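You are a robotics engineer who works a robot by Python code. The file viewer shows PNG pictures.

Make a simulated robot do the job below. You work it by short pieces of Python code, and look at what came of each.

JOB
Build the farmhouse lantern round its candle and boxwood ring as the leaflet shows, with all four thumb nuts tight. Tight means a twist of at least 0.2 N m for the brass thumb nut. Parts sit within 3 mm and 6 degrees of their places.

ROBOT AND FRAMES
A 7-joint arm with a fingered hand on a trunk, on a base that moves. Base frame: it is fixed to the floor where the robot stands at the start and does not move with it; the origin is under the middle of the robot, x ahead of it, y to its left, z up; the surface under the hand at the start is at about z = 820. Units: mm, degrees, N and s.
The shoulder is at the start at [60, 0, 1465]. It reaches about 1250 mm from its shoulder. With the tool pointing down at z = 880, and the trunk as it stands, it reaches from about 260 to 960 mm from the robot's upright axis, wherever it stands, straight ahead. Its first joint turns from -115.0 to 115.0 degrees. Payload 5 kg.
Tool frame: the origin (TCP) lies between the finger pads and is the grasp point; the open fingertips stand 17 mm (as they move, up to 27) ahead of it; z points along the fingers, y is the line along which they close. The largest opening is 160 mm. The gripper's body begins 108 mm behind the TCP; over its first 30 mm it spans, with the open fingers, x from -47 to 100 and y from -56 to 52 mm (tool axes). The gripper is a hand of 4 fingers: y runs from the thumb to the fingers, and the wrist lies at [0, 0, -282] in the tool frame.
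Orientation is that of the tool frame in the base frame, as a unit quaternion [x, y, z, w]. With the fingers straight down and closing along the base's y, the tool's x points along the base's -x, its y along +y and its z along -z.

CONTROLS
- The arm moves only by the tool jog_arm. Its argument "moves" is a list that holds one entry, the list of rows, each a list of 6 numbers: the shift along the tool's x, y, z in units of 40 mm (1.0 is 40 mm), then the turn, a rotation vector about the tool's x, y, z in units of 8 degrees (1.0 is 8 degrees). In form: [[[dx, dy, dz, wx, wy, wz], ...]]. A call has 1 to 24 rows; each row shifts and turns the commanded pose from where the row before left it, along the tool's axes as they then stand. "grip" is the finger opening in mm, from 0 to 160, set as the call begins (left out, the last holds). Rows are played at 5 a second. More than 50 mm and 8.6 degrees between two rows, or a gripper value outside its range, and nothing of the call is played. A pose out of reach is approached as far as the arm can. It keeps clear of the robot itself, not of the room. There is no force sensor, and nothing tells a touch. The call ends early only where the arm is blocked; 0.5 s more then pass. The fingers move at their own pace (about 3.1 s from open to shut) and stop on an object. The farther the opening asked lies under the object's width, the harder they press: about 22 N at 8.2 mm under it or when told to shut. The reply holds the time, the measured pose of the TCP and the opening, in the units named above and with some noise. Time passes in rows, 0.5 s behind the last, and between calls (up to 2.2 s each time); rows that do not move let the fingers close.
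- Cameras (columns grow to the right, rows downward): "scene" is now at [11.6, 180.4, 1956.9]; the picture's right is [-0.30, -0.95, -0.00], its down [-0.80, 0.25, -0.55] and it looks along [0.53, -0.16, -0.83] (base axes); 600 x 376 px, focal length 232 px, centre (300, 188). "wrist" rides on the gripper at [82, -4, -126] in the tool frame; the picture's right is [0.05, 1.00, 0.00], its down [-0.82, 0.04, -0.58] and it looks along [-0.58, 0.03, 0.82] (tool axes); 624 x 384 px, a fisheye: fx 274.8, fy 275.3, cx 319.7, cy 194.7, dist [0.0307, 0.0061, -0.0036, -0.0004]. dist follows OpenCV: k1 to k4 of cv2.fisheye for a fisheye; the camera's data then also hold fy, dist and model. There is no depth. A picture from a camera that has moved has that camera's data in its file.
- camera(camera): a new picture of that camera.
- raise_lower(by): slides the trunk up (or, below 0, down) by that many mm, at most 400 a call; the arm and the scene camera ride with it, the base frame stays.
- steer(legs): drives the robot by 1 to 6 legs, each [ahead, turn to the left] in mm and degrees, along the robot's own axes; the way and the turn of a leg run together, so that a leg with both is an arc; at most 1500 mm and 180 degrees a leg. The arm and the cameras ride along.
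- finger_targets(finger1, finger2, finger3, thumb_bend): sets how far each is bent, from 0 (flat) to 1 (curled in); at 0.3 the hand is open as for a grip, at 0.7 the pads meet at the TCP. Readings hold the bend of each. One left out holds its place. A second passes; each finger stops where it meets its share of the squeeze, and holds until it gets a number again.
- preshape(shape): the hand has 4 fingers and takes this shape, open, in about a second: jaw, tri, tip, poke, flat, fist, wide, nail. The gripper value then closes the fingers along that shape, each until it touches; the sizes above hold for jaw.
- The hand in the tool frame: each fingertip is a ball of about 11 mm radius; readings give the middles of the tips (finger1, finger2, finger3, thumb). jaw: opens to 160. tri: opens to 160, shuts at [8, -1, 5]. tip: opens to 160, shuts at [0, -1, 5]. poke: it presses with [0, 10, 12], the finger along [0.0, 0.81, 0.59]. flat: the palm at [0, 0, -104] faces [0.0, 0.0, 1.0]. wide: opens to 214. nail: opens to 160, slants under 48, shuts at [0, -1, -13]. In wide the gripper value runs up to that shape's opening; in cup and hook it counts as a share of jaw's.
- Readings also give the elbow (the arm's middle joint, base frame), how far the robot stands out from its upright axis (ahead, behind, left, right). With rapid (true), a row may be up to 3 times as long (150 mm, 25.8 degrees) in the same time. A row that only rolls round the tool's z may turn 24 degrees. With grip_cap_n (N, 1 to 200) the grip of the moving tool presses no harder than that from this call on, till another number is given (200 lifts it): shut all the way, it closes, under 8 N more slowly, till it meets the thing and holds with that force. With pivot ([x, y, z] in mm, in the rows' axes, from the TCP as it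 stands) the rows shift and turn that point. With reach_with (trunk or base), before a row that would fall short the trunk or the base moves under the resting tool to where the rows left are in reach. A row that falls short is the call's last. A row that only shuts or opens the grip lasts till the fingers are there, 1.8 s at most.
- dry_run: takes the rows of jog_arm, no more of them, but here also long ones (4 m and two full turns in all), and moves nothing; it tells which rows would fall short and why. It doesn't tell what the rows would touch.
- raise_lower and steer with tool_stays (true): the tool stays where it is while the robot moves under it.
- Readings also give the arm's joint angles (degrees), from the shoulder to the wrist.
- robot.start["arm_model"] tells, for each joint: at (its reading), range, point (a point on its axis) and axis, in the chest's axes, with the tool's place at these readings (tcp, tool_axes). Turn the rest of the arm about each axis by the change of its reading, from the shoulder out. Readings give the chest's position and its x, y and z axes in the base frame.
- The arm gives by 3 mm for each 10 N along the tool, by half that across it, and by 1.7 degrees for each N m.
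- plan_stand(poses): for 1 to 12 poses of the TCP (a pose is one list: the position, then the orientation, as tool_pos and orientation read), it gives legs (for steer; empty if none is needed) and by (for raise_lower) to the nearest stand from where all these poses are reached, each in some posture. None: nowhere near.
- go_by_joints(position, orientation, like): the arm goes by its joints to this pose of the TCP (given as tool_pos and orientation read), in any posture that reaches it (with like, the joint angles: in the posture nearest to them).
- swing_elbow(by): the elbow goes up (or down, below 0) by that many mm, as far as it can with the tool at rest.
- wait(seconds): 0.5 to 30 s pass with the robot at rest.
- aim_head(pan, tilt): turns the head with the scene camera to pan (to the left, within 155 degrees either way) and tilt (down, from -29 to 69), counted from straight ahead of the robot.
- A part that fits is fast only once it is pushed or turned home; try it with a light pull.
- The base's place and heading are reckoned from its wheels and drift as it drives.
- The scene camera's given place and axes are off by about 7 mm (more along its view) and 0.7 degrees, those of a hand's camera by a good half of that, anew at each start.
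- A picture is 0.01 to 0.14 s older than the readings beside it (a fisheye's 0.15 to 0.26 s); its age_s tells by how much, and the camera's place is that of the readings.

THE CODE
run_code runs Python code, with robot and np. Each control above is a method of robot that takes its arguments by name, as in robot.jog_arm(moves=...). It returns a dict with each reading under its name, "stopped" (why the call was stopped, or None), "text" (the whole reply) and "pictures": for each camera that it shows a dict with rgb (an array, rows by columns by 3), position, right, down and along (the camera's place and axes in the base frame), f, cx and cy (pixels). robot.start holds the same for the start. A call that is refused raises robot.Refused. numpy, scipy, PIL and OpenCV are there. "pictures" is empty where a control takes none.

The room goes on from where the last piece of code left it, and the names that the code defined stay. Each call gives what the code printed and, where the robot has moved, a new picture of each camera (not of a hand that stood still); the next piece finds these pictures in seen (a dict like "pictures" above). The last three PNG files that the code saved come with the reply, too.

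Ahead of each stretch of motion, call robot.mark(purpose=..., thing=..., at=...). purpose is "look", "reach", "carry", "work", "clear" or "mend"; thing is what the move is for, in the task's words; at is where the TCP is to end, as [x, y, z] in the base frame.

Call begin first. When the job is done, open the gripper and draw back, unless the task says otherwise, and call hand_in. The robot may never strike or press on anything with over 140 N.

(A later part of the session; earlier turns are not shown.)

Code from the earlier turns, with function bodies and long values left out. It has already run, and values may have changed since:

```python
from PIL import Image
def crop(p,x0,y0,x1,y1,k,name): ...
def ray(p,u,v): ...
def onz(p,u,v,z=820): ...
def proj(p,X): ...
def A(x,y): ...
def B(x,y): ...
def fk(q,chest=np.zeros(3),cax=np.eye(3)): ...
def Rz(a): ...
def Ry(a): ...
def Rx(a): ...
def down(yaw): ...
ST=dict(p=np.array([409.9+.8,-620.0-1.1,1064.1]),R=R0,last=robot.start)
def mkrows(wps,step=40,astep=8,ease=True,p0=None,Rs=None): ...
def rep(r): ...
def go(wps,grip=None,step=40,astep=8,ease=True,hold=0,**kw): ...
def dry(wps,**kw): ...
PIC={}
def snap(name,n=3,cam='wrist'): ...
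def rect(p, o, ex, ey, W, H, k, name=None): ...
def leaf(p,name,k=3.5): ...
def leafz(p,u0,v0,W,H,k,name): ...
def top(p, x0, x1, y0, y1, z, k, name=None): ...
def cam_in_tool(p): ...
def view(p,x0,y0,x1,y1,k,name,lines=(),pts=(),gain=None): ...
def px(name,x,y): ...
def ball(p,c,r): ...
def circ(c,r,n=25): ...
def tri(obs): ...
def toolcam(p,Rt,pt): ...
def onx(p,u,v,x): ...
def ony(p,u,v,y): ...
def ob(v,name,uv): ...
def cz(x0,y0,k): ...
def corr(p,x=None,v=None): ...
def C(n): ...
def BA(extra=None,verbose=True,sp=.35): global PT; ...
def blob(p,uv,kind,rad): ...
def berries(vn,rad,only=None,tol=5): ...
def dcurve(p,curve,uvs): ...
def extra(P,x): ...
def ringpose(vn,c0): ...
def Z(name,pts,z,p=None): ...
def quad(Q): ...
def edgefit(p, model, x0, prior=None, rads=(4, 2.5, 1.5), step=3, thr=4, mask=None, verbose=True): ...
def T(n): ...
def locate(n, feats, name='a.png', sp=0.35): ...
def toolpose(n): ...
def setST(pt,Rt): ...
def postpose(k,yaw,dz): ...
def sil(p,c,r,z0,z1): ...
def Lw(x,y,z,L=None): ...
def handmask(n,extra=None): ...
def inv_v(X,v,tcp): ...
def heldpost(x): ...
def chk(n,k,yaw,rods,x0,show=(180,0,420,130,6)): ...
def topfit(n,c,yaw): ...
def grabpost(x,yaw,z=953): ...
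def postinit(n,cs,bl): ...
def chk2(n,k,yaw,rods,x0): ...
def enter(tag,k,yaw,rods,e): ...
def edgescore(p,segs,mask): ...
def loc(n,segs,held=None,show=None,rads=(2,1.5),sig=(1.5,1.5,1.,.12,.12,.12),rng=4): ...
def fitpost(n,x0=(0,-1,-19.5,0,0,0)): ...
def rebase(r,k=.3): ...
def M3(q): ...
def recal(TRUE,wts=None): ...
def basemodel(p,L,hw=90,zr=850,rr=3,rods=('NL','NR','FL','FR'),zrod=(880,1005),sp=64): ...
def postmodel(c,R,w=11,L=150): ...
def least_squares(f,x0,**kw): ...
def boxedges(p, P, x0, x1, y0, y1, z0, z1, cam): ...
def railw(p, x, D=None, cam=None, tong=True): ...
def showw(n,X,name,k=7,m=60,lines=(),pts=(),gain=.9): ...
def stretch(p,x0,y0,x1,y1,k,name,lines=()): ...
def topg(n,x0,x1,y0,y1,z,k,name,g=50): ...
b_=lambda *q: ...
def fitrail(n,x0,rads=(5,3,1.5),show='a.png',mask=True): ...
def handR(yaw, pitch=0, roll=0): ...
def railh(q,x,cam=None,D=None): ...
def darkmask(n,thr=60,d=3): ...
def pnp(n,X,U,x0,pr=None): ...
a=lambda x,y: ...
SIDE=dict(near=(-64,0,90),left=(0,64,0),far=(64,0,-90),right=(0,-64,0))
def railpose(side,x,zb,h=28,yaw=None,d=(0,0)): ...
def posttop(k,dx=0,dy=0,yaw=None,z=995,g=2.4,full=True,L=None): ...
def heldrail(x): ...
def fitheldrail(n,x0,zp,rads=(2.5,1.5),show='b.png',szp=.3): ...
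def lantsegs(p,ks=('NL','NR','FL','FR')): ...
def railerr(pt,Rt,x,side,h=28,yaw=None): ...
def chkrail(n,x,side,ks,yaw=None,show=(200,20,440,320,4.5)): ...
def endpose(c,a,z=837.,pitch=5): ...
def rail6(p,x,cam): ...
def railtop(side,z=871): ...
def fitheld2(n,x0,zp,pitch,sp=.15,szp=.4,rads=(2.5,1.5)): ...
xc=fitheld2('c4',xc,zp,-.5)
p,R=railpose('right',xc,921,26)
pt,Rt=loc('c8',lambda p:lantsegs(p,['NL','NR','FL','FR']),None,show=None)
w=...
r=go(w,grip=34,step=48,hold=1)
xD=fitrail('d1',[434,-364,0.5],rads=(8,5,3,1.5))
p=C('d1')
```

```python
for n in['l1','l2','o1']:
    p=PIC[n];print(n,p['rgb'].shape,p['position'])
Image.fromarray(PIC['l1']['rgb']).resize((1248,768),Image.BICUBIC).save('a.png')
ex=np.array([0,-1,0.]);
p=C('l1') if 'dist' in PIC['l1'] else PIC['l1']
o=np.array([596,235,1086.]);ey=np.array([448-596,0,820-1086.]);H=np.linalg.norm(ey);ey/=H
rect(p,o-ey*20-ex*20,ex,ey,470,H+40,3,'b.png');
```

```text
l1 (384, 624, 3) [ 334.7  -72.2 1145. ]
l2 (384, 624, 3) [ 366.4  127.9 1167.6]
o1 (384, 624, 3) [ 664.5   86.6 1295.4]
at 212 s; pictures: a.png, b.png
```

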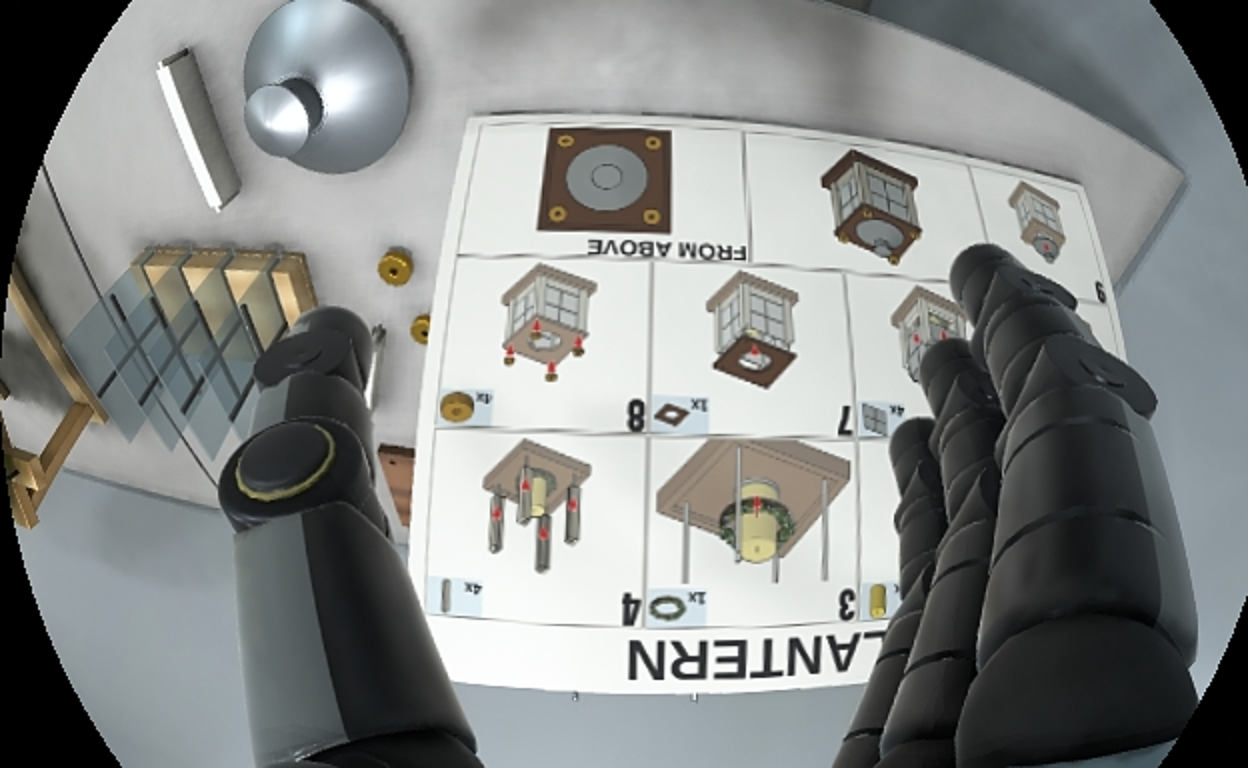

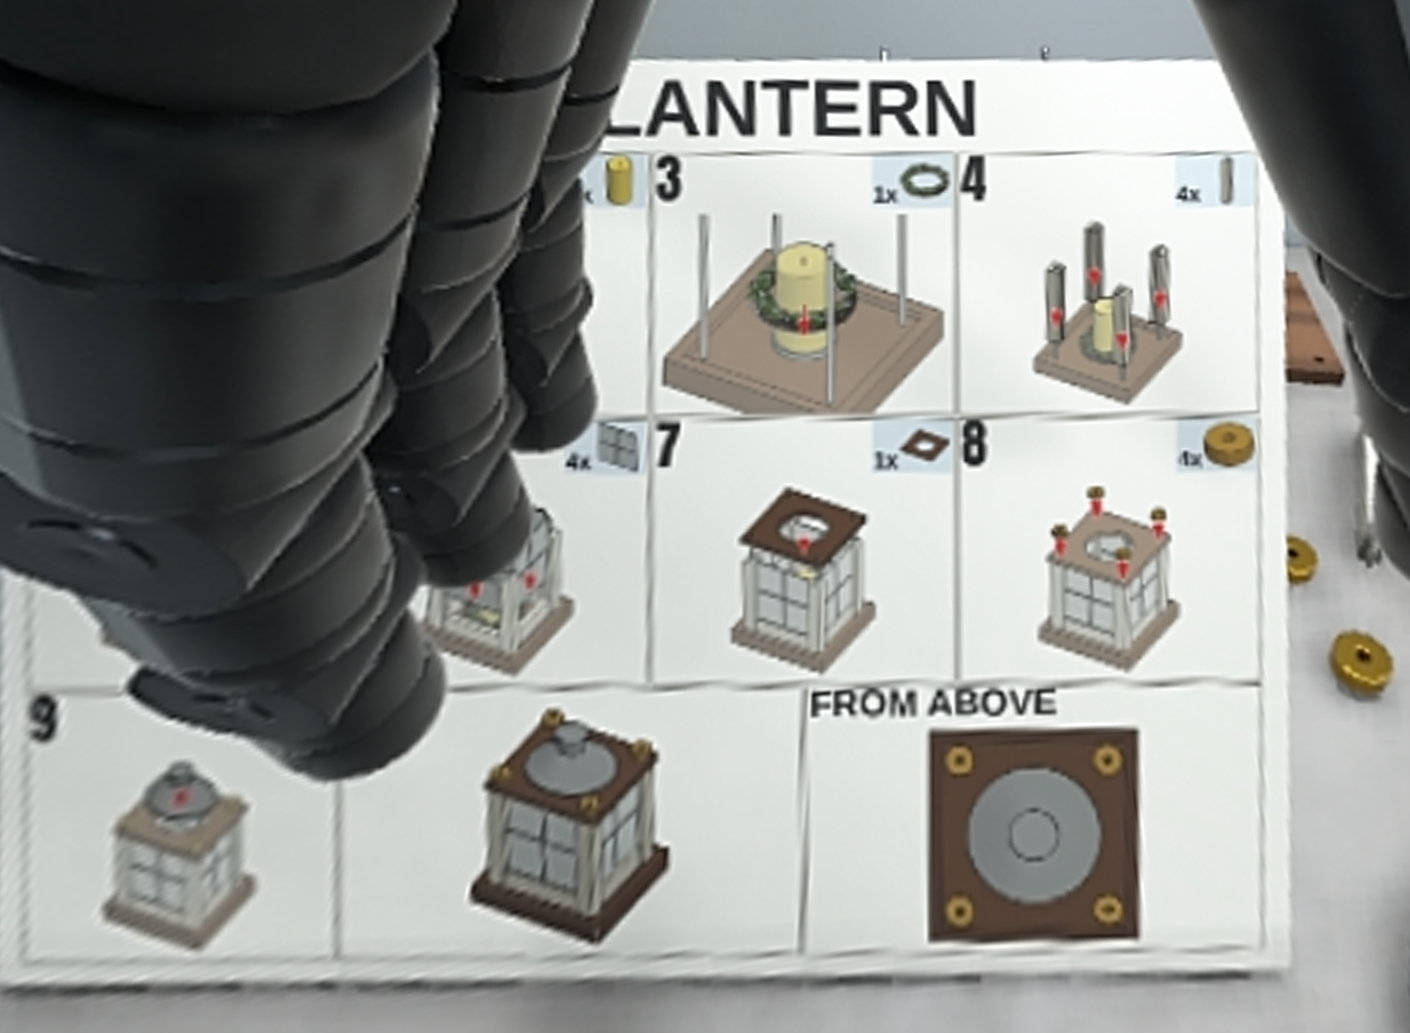

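```python
pt,Rt=toolpose('d1');setST(pt,Rt)
Rg=handR(xD[2],0,-4);pg=np.r_[xD[:2],841.5]
robot.mark(purpose='reach',thing='bottom rail (fourth)',at=list(map(float,pg)))
r=go([(pg+[0,0,36],Rg)],step=32,hold=1)
snap('d2',6);xD2=fitrail('d2',xD,rads=(4,3,1.5));print(toolpose('d2')[0])
```

```text
t 213.6 pos [431.1, -364.3, 877.1] err [ 0.3  1.8 -0.4] rot err [ 0.2  0.2 -0.1] w 34.6 q [58.3, 67.4, -1.7, 122.0, -32.6, -6.5, -120.2] stop None
fit [432.35, -365.15, 3.76] sd [0.08, 0.03, 0.04] n 179 med 0.18
[ 432.  -364.7  878.5]
at 214 s; pictures: scene, wrist, a.png
```

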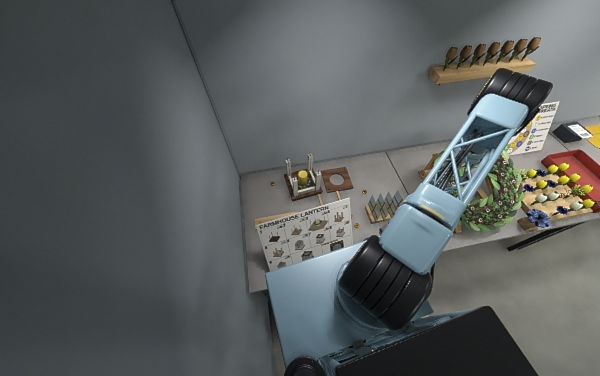

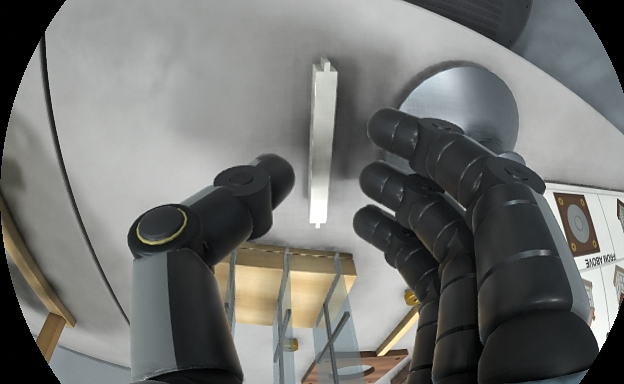

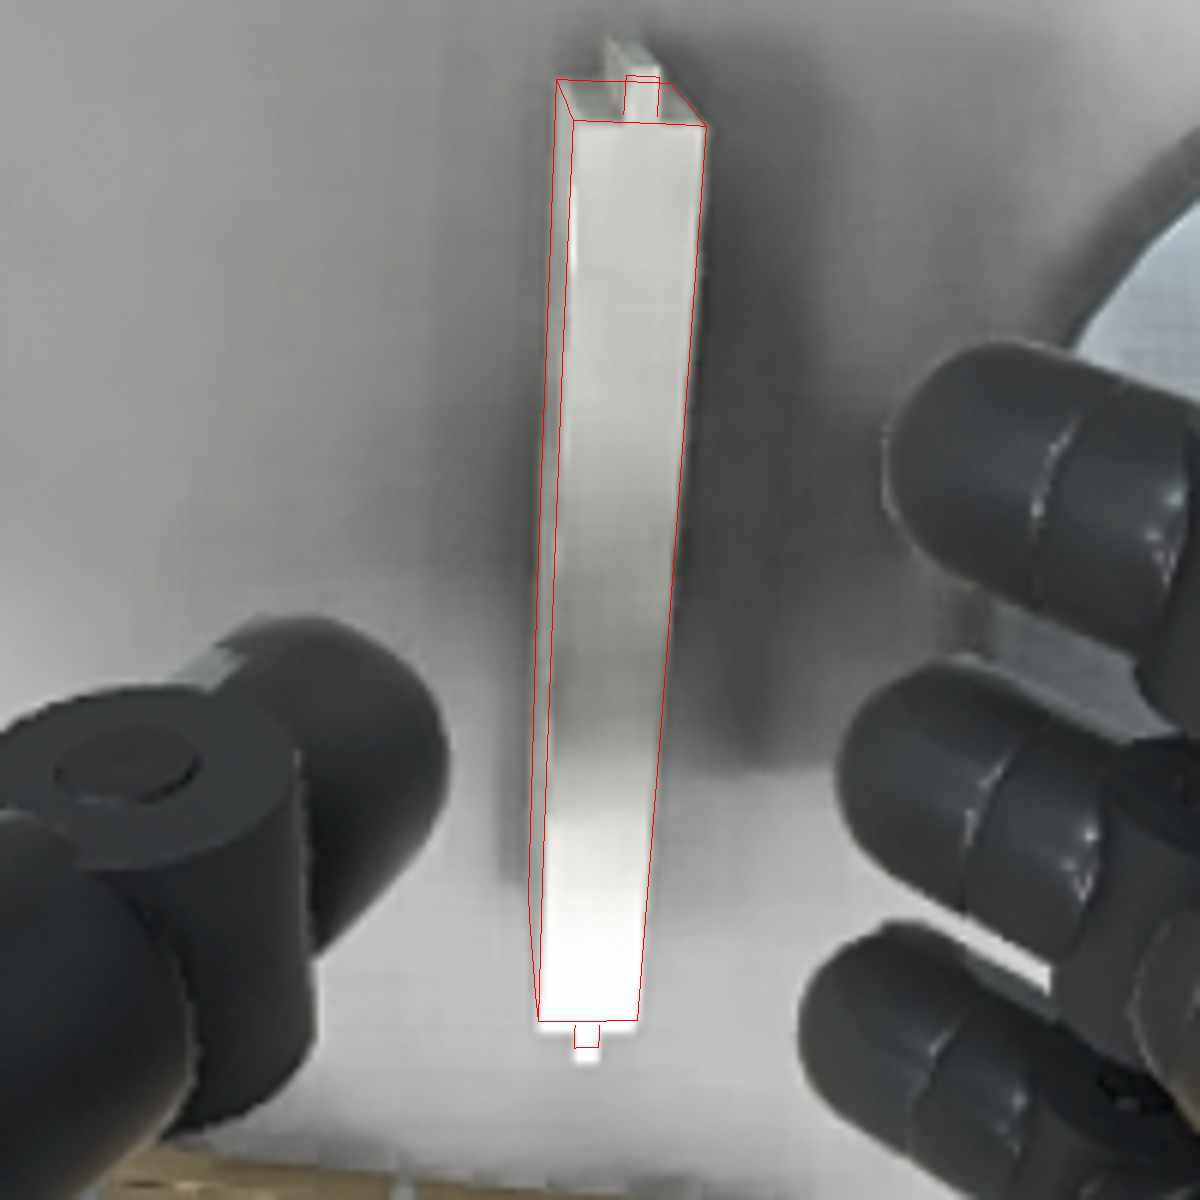

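```python
pt,Rt=toolpose('d2');setST(pt,Rt)
Rg=handR(xD2[2],0,-4);pg=np.r_[xD2[:2],843.]+[0.5,0.5,0]
go([(pg,Rg)],step=20)
r=robot.jog_arm(moves=[[[0.]*6]*8],grip=1)
rep(r);print(r['fingertips'])
snap('d3',6);pt,Rt=toolpose('d3');print(pt)
zp=pt[2]-846-1
xd=fitheldrail('d3',[0,-.7,zp,4.3,0,0.5],zp,rads=(4,2.5,1.5),szp=.8)
```

```text
t 214.6 pos [430.5, -366.1, 841.6] err [-2.4 -1.4 -1.4] rot err [-0.2  0.2 -0.3] w 34.7 q [56.7, 71.7, -2.9, 119.0, -32.3, -8.3, -119.4] stop None
t 217.3 pos [430.7, -366.0, 841.8] err [-2.2 -1.3 -1.2] rot err [-0.2  0.2 -0.3] w 8.5 q [56.8, 71.6, -2.9, 119.0, -32.3, -8.3, -119.4] stop None
[[30.6, 14.6, 5.8], [-0.2, 12.9, 5.6], [-30.0, 11.8, 6.0], [1.1, -17.6, 2.9]]
[ 431.  -366.1  842.7]
fit [0.99, -0.24, -5.85, 6.03, 0.19, 1.54] sd [0.07, 0.03, 0.23, 0.1, 0.18, 0.04] n 197 med 0.19
at 217 s; pictures: scene, wrist, b.png
```

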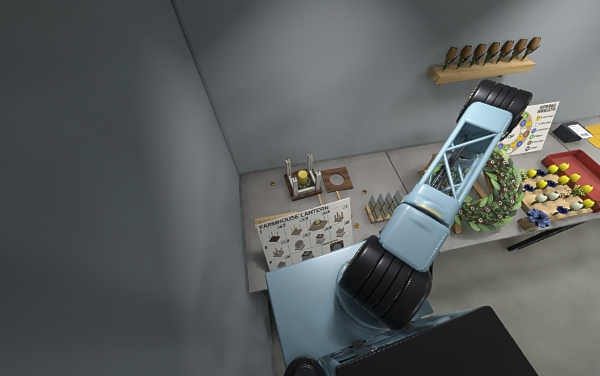

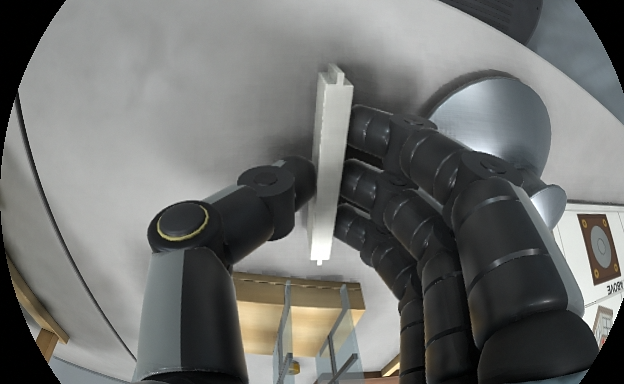

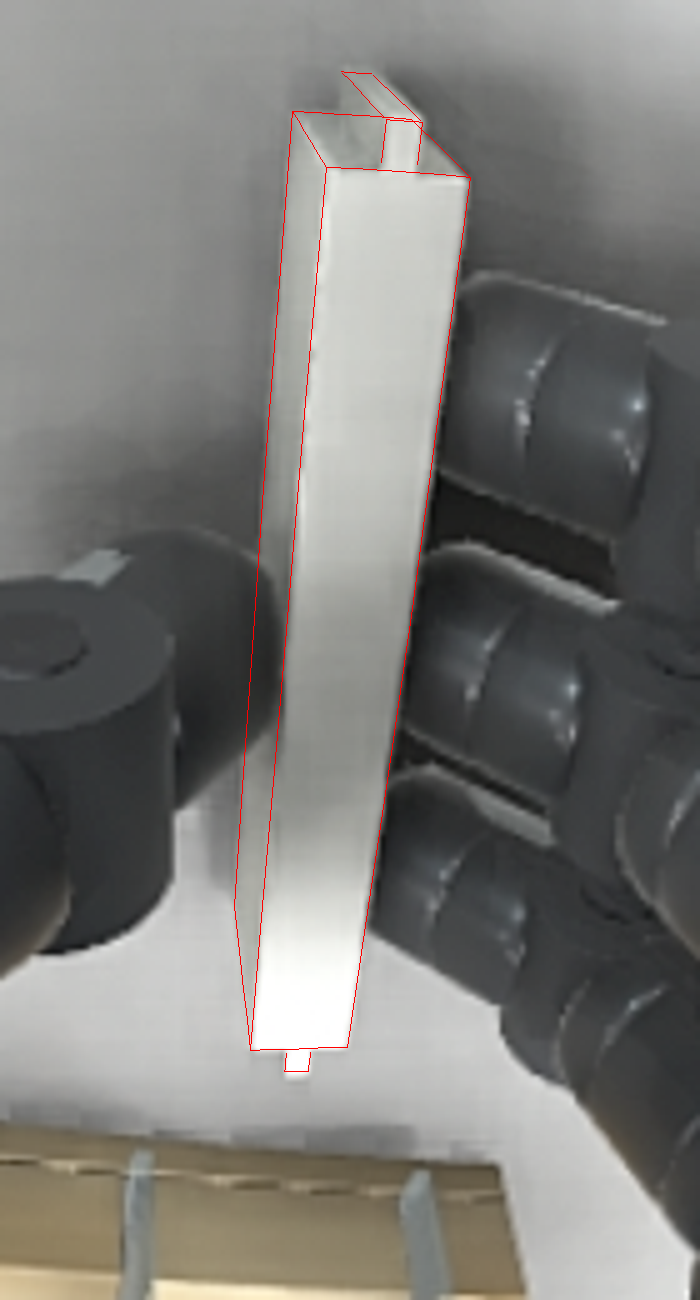

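```python
setST(pt,Rt)
ph,Rh=railpose('far',xd,1004,26);print(ph)
w=[(pt+[0,0,40],None),(np.array([445,-366,990]),None),(np.array([640,-350,1040]),handR(-15,0,-5)),(np.array([850,-190,1066]),handR(-72,0,-6)),(ph+[-14,-8,40],Rh),(ph+[0,0,27],Rh),(ph,Rh)]
dry(w)
robot.mark(purpose='carry',thing='bottom rail (fourth) to the far side',at=list(map(float,ph)))
r=go(w,step=42,hold=2)
snap('d4',8)
xd=fitheldrail('d4',xd,xd[2],szp=.5,rads=(4,2.5,1.5))
E=chkrail('d4',xd,'far',['NL','NR','FL','FR'])
```

```text
[ 954.4  -54.1 1024.2]
every row is in reach
fingertips at the last pose, as now bent (base frame): [[970.0, -23.0, 1016.0], [969.0, -54.0, 1016.0], [969.0, -84.0, 1016.0], [939.0, -54.0, 1016.0]]
t 222.6 pos [955.2, -54.7, 1020.0] err [ 0.8 -0.6 -4.2] rot err [-0.3 -0.1  0.2] w 7.9 q [-3.6, 60.3, -11.1, 91.0, 23.1, 24.8, -23.8] stop None
fit [0.67, -0.29, -5.69, 6.26, 0.3, 2.02] sd [0.09, 0.04, 0.2, 0.13, 0.19, 0.05] n 176 med 0.39
fit [1.25, 1.97, 0.09, 0.01, 0.13, 0.07] sd [0.12, 0.08, 0.13, 0.03, 0.04, 0.04] n 188 med 0.24
ends (along, across, depth): near [-0.3  1.3 -4.6] far [-0.3  1.1 -5.2] rot [ 0.3 -0.3  0.1]
at 223 s; pictures: scene, wrist, b.png, a.png
```

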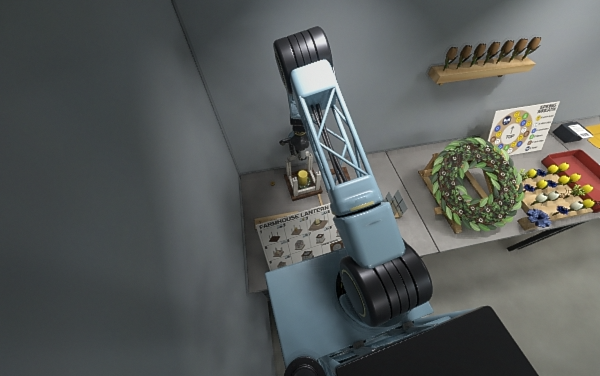

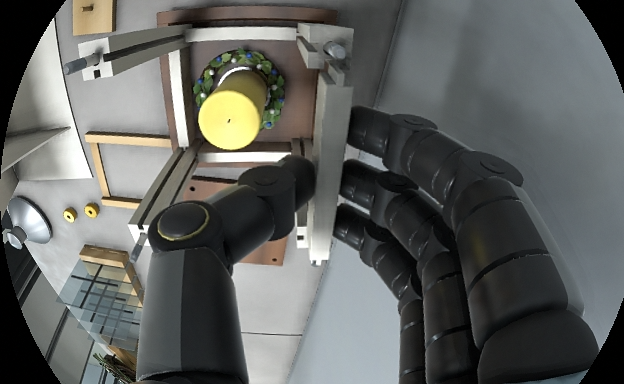

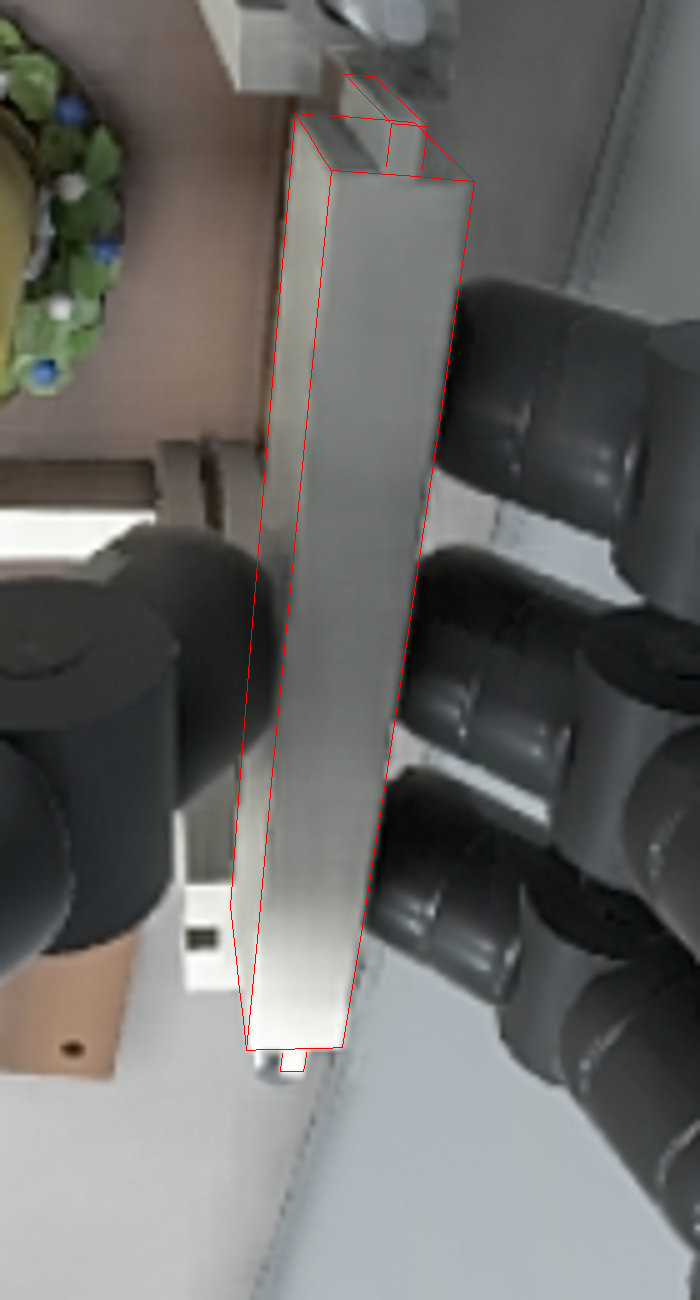

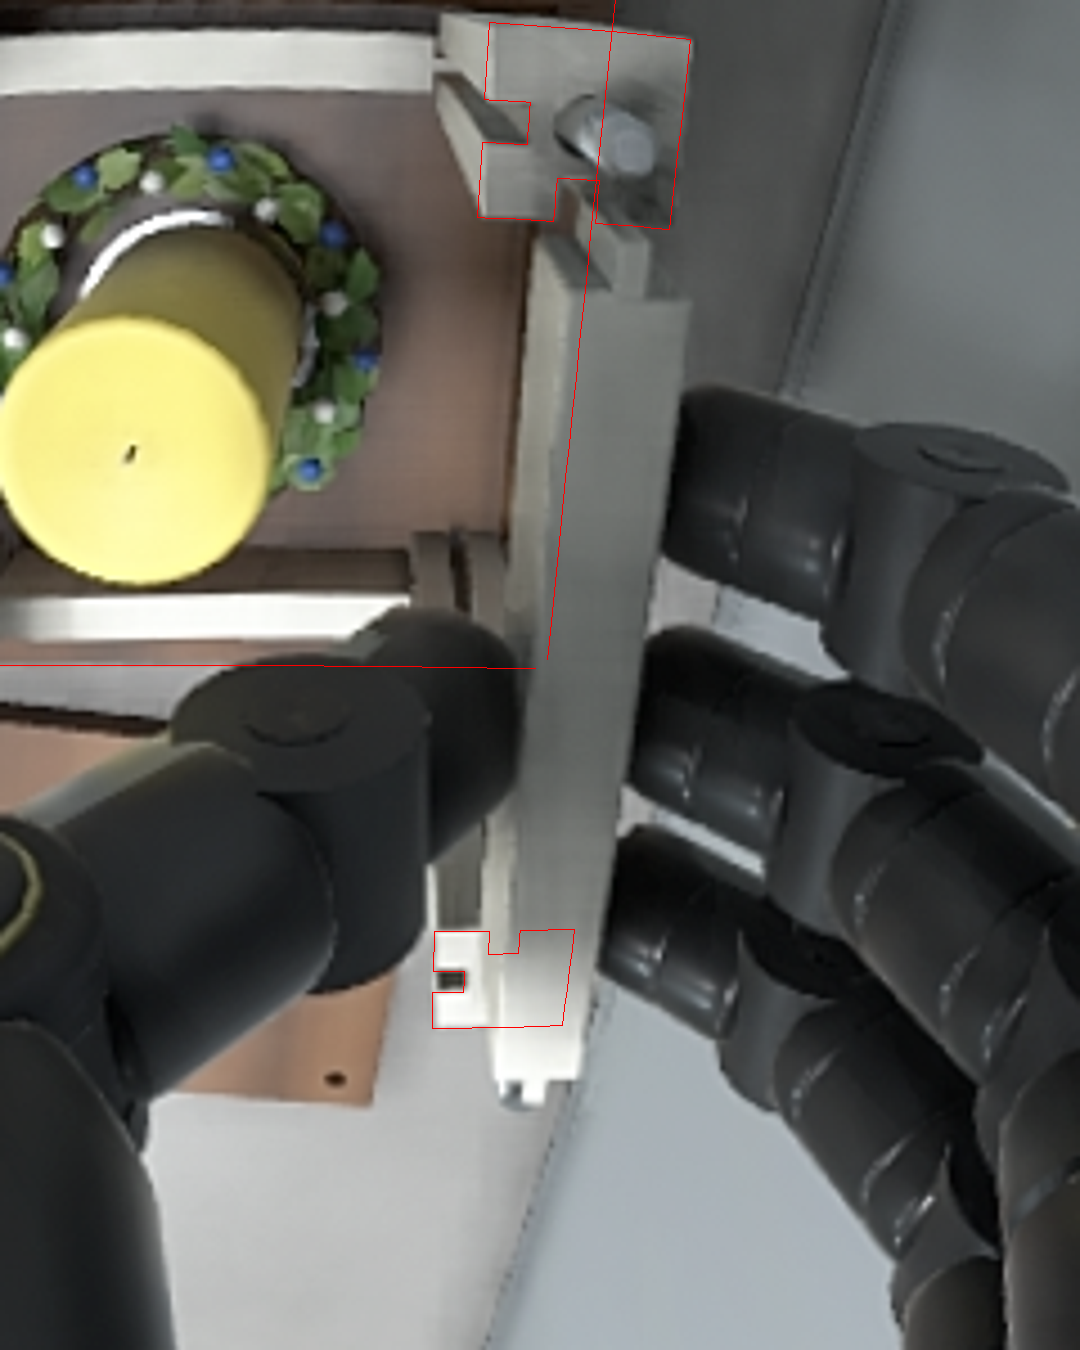

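```python
xd=fitheldrail('d4',[0.7,-.45,-5.7,6.0,.3,1.5],-5.7,szp=.5,rads=(1.5,1.2))
railerr(ST['p'],ST['R'],xd,'far',26)
r=go([railpose('far',xd,997,26)],step=4,hold=2)
E=chkrail('d5',xd,'far',['NL','NR','FL','FR'],show=(280,20,400,280,5))
```

```text
fit [0.69, -0.44, -5.64, 5.9, 0.19, 1.85] sd [0.09, 0.04, 0.18, 0.13, 0.18, 0.05] n 151 med 0.27
ends (along, across, depth): near [-0.3  1.2 -4.5] far [-0.3  1.3 -5.2] rot [-0.1 -0.4 -0.1]
t 223.4 pos [953.4, -53.7, 1018.6] err [-1.2  0.1  1.2] rot err [ 0.4  0.1 -0.1] w 8.0 q [-3.1, 60.5, -10.6, 90.8, 23.2, 25.1, -24.2] stop None
fit [1.84, 0.6, -0.54, 0.04, 0.22, 0.06] sd [0.14, 0.08, 0.14, 0.03, 0.04, 0.04] n 174 med 0.17
ends (along, across, depth): near [ 0.8  0.1 -2.7] far [ 0.8  0.2 -2.2] rot [ 0.3  0.3 -0. ]
at 223 s; pictures: scene, wrist, b.png, a.png
```

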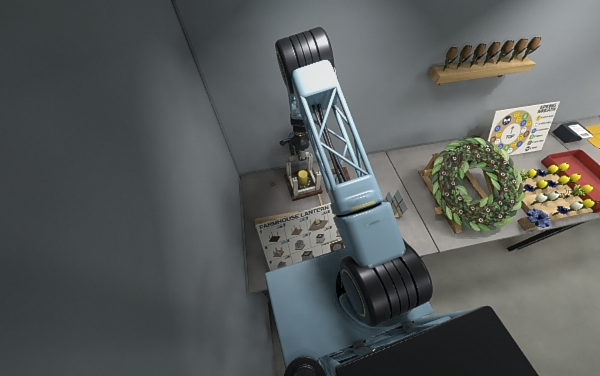

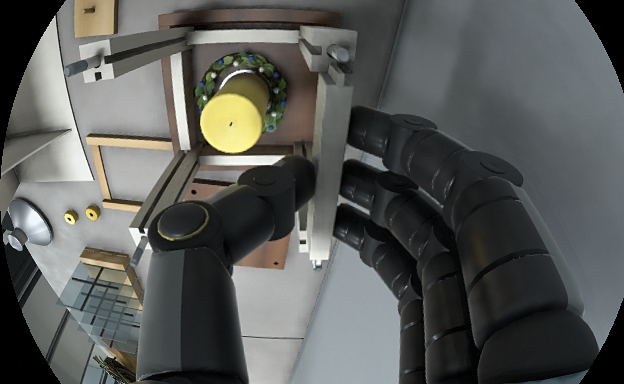

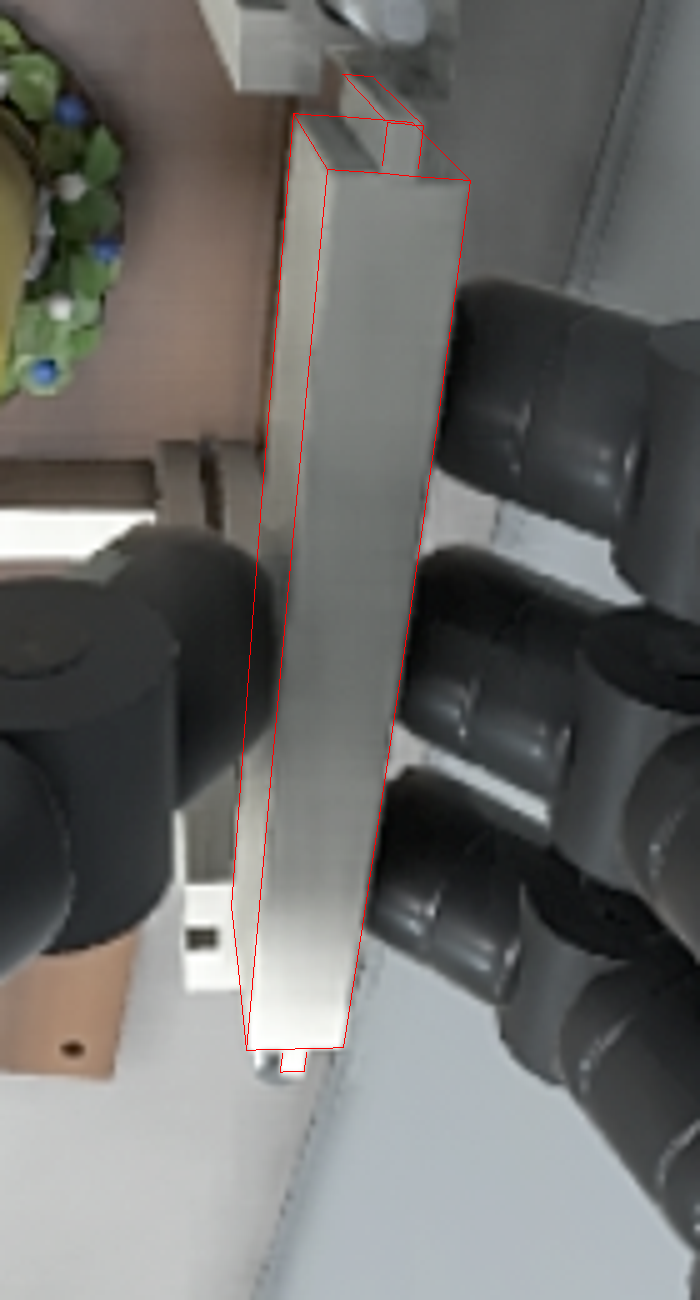

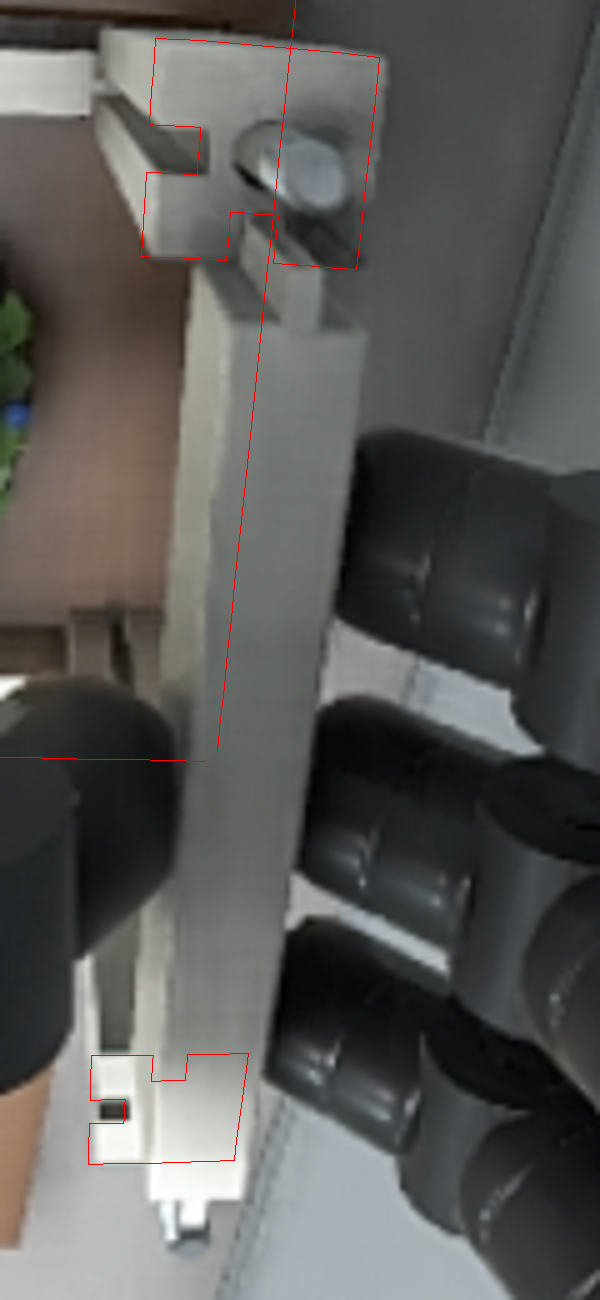

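```python
r=go([railpose('far',xd,989,26,d=(0.3,0))],step=4,hold=1)
E=chkrail('d6',xd,'far',['NL','NR','FL','FR'],show=None)
xd2=fitheldrail('d6',xd,xd[2],szp=.5,rads=(1.5,1.2))
```

```text
t 224.6 pos [955.3, -53.9, 1008.4] err [ 0.4 -0.1 -1. ] rot err [ 0.  -0.3 -0. ] w 8.0 q [-2.9, 61.2, -10.2, 90.6, 23.3, 24.0, -24.3] stop None
fit [-0.79, 0.84, 0.09, -0.02, 0.07, 0.05] sd [0.08, 0.08, 0.12, 0.03, 0.04, 0.03] n 204 med 0.3
ends (along, across, depth): near [-0.1 -0.2  5.9] far [-0.1 -0.1  6.1] rot [-0.2  0.1 -0.1]
fit [0.44, -0.46, -5.3, 6.04, -0.6, 2.19] sd [0.1, 0.04, 0.24, 0.13, 0.22, 0.05] n 160 med 0.32
at 225 s; pictures: scene, wrist, b.png
```

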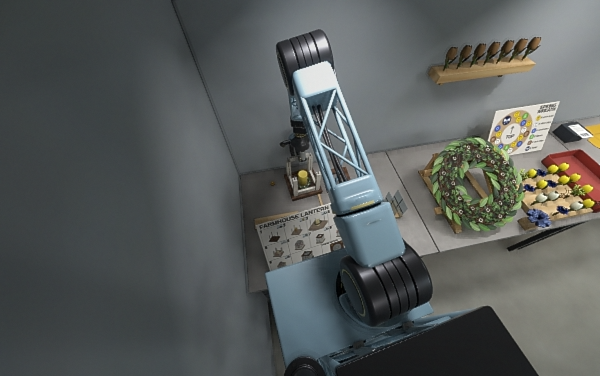

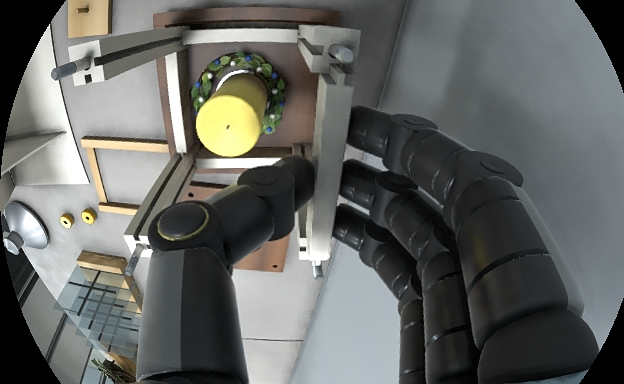

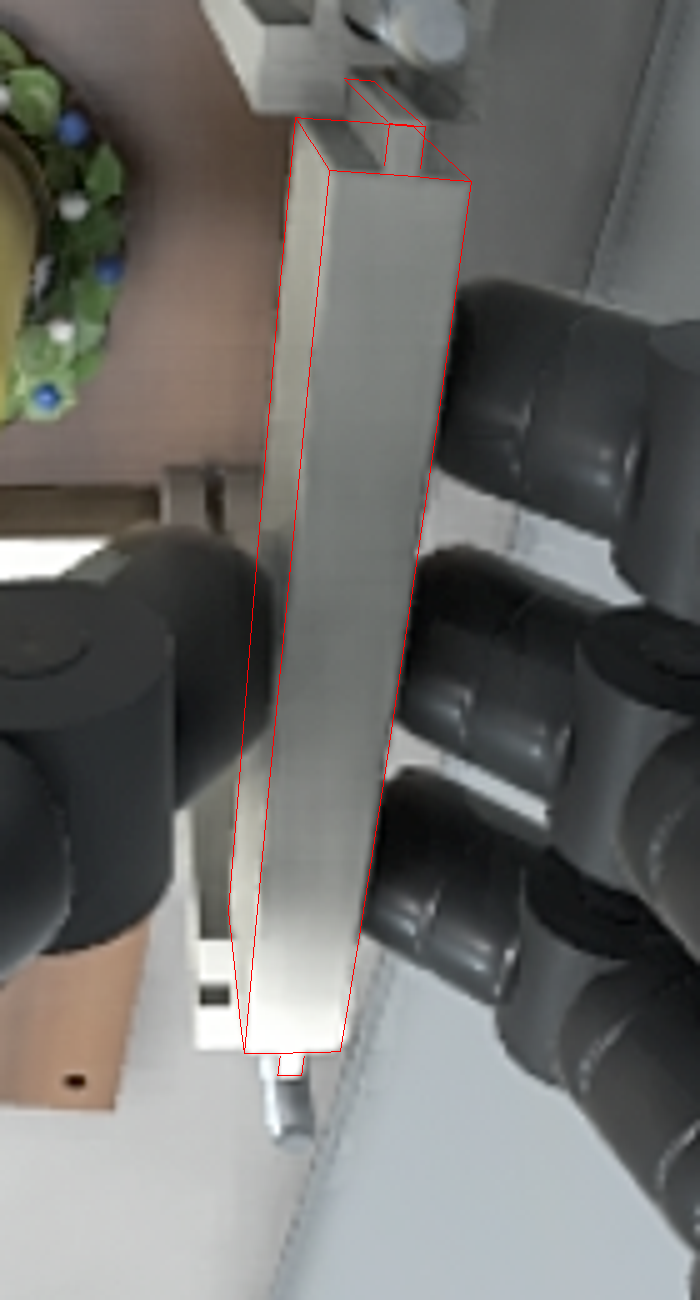

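```python
p,R=railpose('far',xd,926,26,d=(0.3,0))
robot.mark(purpose='carry',thing='bottom rail (fourth) down the grooves',at=list(map(float,p)))
r=go([(p,R)],step=16)
robot.mark(purpose='clear',thing='bottom rail (fourth)',at=[float(p[0]),float(p[1]),1060.])
r=robot.jog_arm(moves=[[[0.]*6]*3],grip=26);rep(r)
snap('d7',6)
pt,Rt=loc('d7',lambda p:lantsegs(p,['NL','NR','FL','FR']),None,show=None);print(pt,ST['p'])
view(C('d7'),100,0,400,300,3.6,'a.png',lines=sum([railtop(s) for s in SIDE],[]),gain=.8)
```

```text
t 226.2 pos [954.5, -54.2, 945.4] err [-0.4 -0.4 -1. ] rot err [-0.3 -0.1 -0.4] w 8.0 q [-3.4, 67.9, -10.9, 86.8, 27.0, 21.9, -26.4] stop None
t 227.9 pos [954.9, -53.9, 945.8] err [ 0.  -0.1 -0.6] rot err [ 0.  -0.1 -0.3] w 26.6 q [-3.1, 67.8, -10.5, 86.8, 27.0, 21.8, -26.7] stop None
fit [0.1, 0.25, -0.66, -0.03, 0.01, 0.08] sd [0.03, 0.06, 0.06, 0.04, 0.02, 0.03] n 178 med 0.17
[956.5 -53.6 945.6] [954.9 -53.8 946.4]
at 228 s; pictures: scene, wrist, a.png
```

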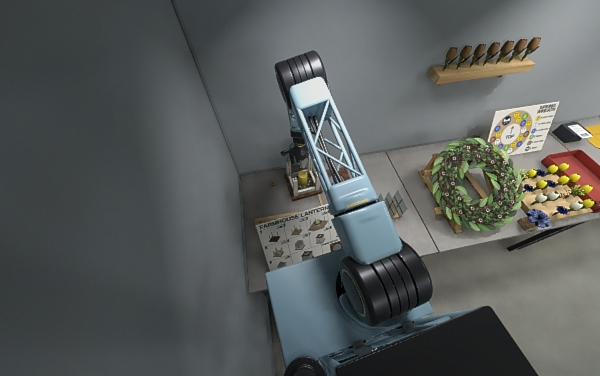

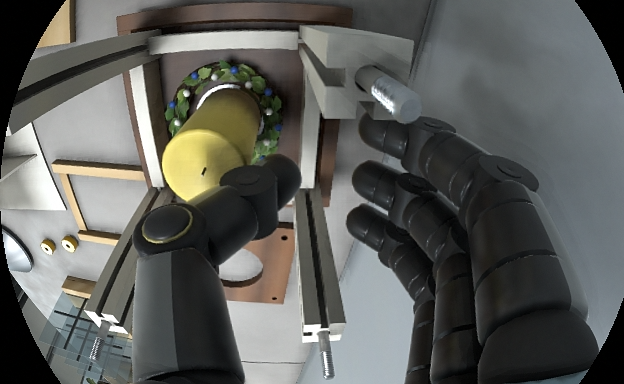

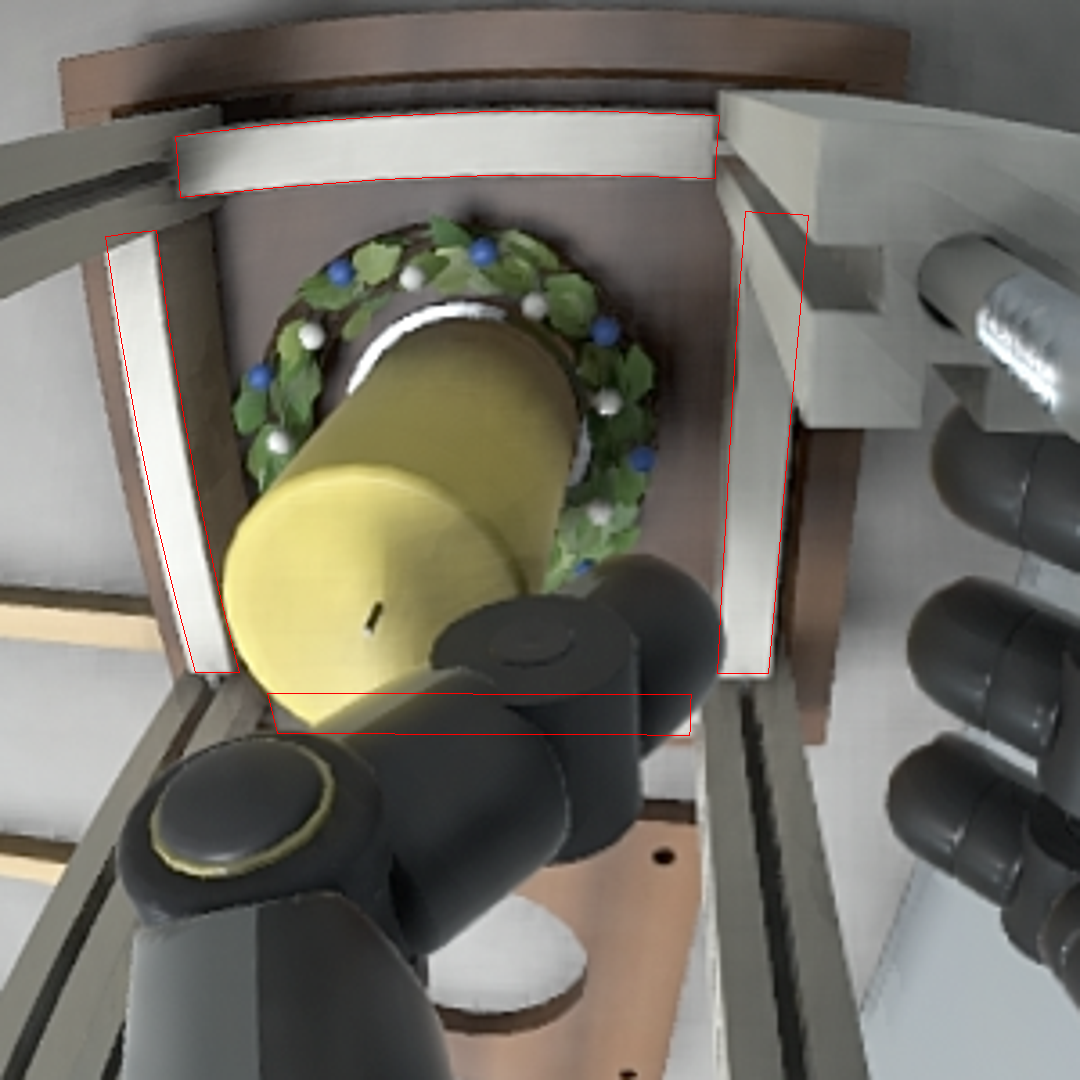

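```python
q=T('d6');view(q,130,90,540,290,3,'a.png',gain=.55)
for nm,uv,x in[('thumb dip',(264,179),12),('thumb pip',(180,220),14),('f1 dip',(412,122),41),('f1 pip',(488,166),41),('th dip rim',(237,181),12),('th dip rim2',(294,180),12),('th dip rim3',(264,167),12)]:
    print(nm,onx(q,*uv,x))
q=T('d7')
for nm,uv,x in[('thumb dip',(247,180),12),('thumb pip',(168,223),14),('f1 dip',(427,124),41),('f1 pip',(507,172),41)]:
    print(nm,onx(q,*uv,x))
```

```text
thumb dip [ 12.  -29.7 -16.1]
thumb pip [ 14.  -56.1 -48.8]
f1 dip [ 41.   32.8 -11.8]
f1 pip [ 41.   50.  -47.4]
th dip rim [ 12.  -41.6 -18.5]
th dip rim2 [ 12.  -16.2 -16. ]
th dip rim3 [ 12.  -31.5  -5.3]
thumb dip [ 12.  -37.2 -17.4]
thumb pip [ 14.  -60.2 -50.9]
f1 dip [ 41.   39.6 -12.3]
f1 pip [ 41.   56.5 -50.5]
at 228 s; pictures: a.png
```

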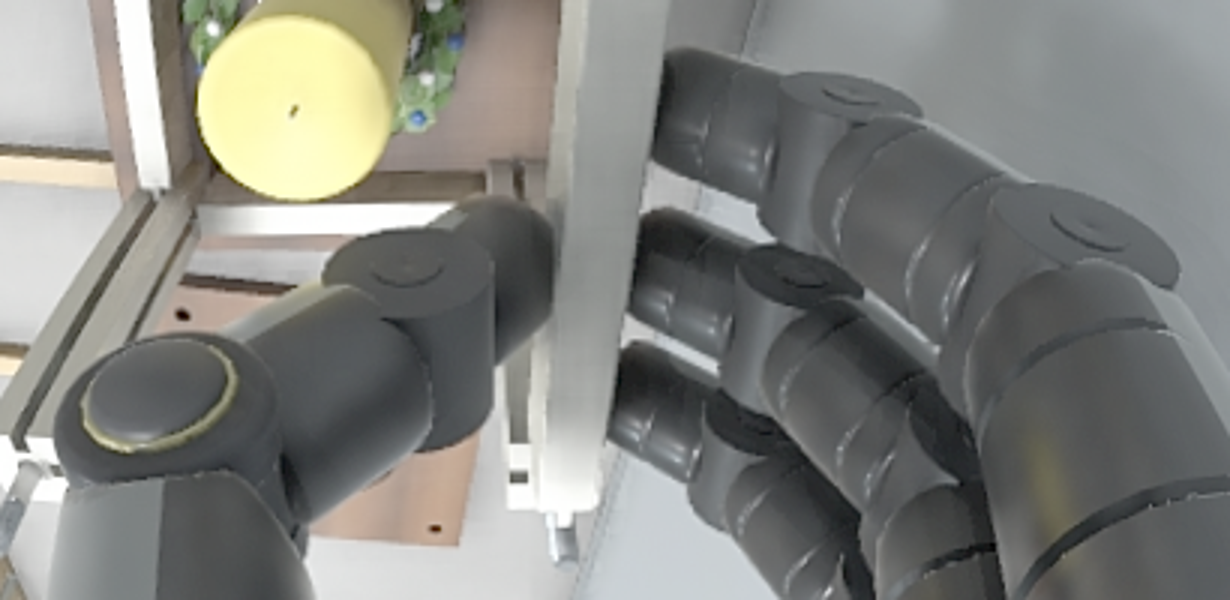

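```python
setST(pt,Rt)
robot.mark(purpose='reach',thing='glass pane (first)',at=[592.,-343.,942.])
w=[(np.r_[pt[:2],1030],None),(np.r_[pt[0]-8,pt[1]-4,1058],down(-88)),(np.array([800,-240,1060]),down(-48)),(np.array([640,-335,1015]),down(-12)),(np.array([592,-343,982]),down(-6))]
r=go(w,step=45,hold=1,grip=22)
snap('g1',8);print(r['elbow'])
view(C('g1'),180,0,440,300,4,'a.png',gain=.9)
```

```text
t 231.5 pos [589.9, -342.6, 982.5] err [-2.1  0.4  0.5] rot err [ 0.3 -0.1 -0.1] w 21.5 q [44.5, 54.8, 2.6, 120.7, -21.8, 5.0, -105.2] stop None
[519.7, -302.9, 1719.1]
at 232 s; pictures: scene, wrist, a.png
```

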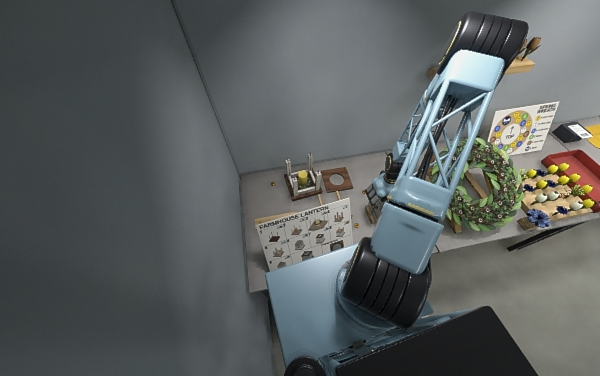

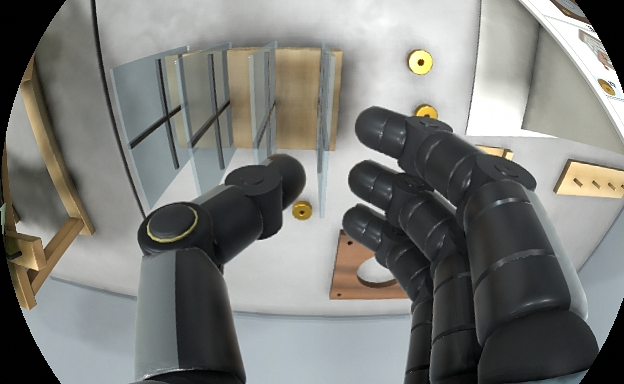

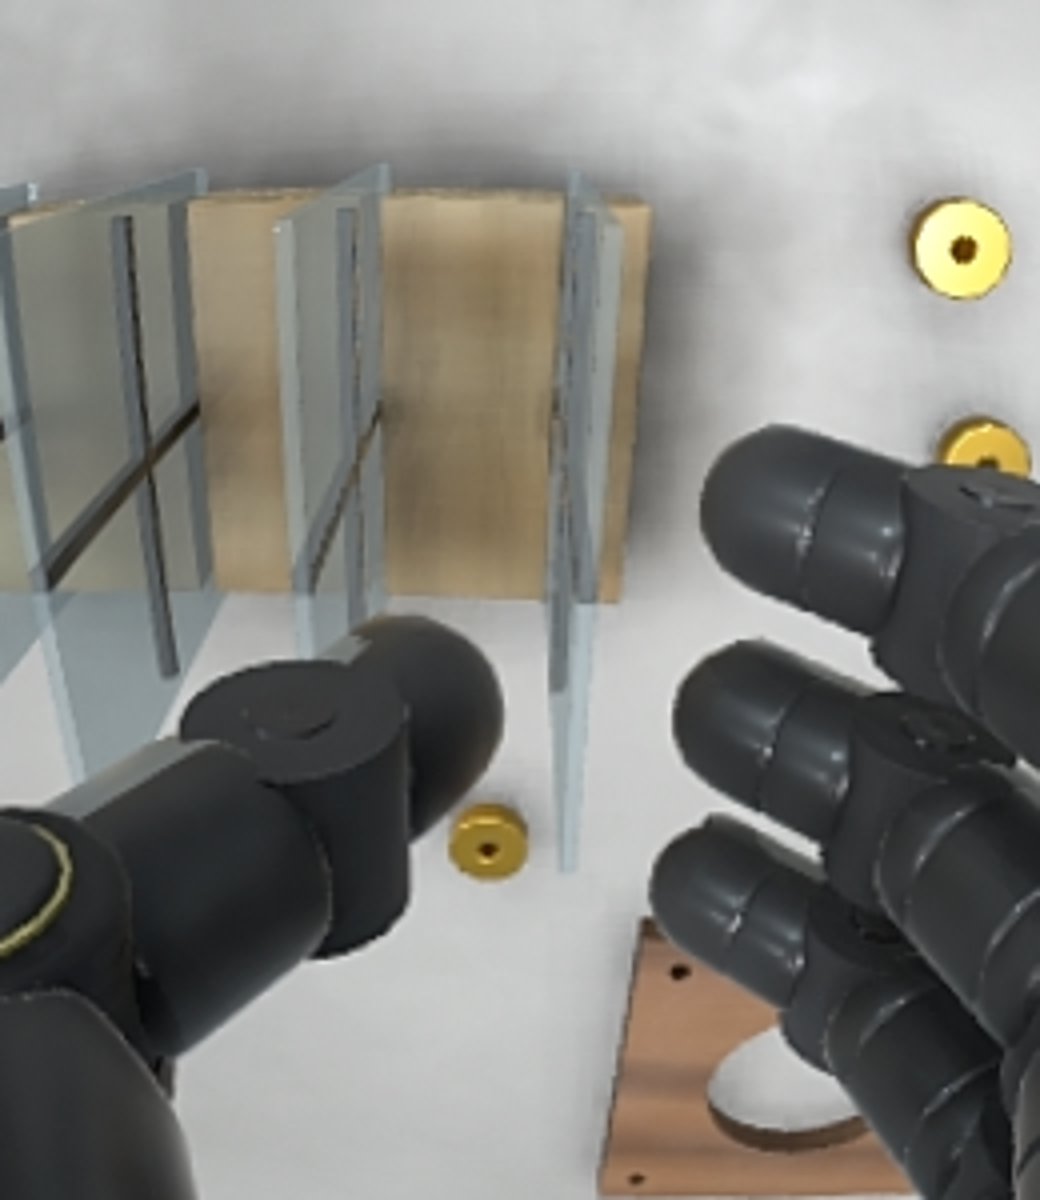

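```python
PD=dict(W=56.5,H=122.,t=1.5,zb=824.)
def panew(x,cam=None,D=None,mun=True):
    # x: cx,cy (of the foot), yaw, lean
    D=PD if D is None else D;R=Rz(x[2])*Rx(x[3]);c=np.r_[x[:2],D['zb']];P=lambda a,b_,z:c+R.apply([a,b_,z])
    return P
def paneL(P,D=None):
    D=PD if D is None else D;W,H,t=D['W'],D['H'],D['t'];S=[]
    for y in(-t,t):
        q=[P(-W,y,0),P(W,y,0),P(W,y,H),P(-W,y,H),P(-W,y,0)];S+=[(q[i],q[i+1]) for i in range(4)]
    return S
PX=[[592,-343,-6,0],[587.5,-387.5,-6,0],[583,-432,-6,0],[578,-477,-6,0]]
view(C('g1'),100,30,350,240,5,'a.png',gain=.9,lines=sum([paneL(panew(np.array(x,float))) for x in PX],[]))
view(C('g1'),100,30,350,240,5,'b.png',gain=.9)
```

```text
at 232 s; pictures: a.png, b.png
```

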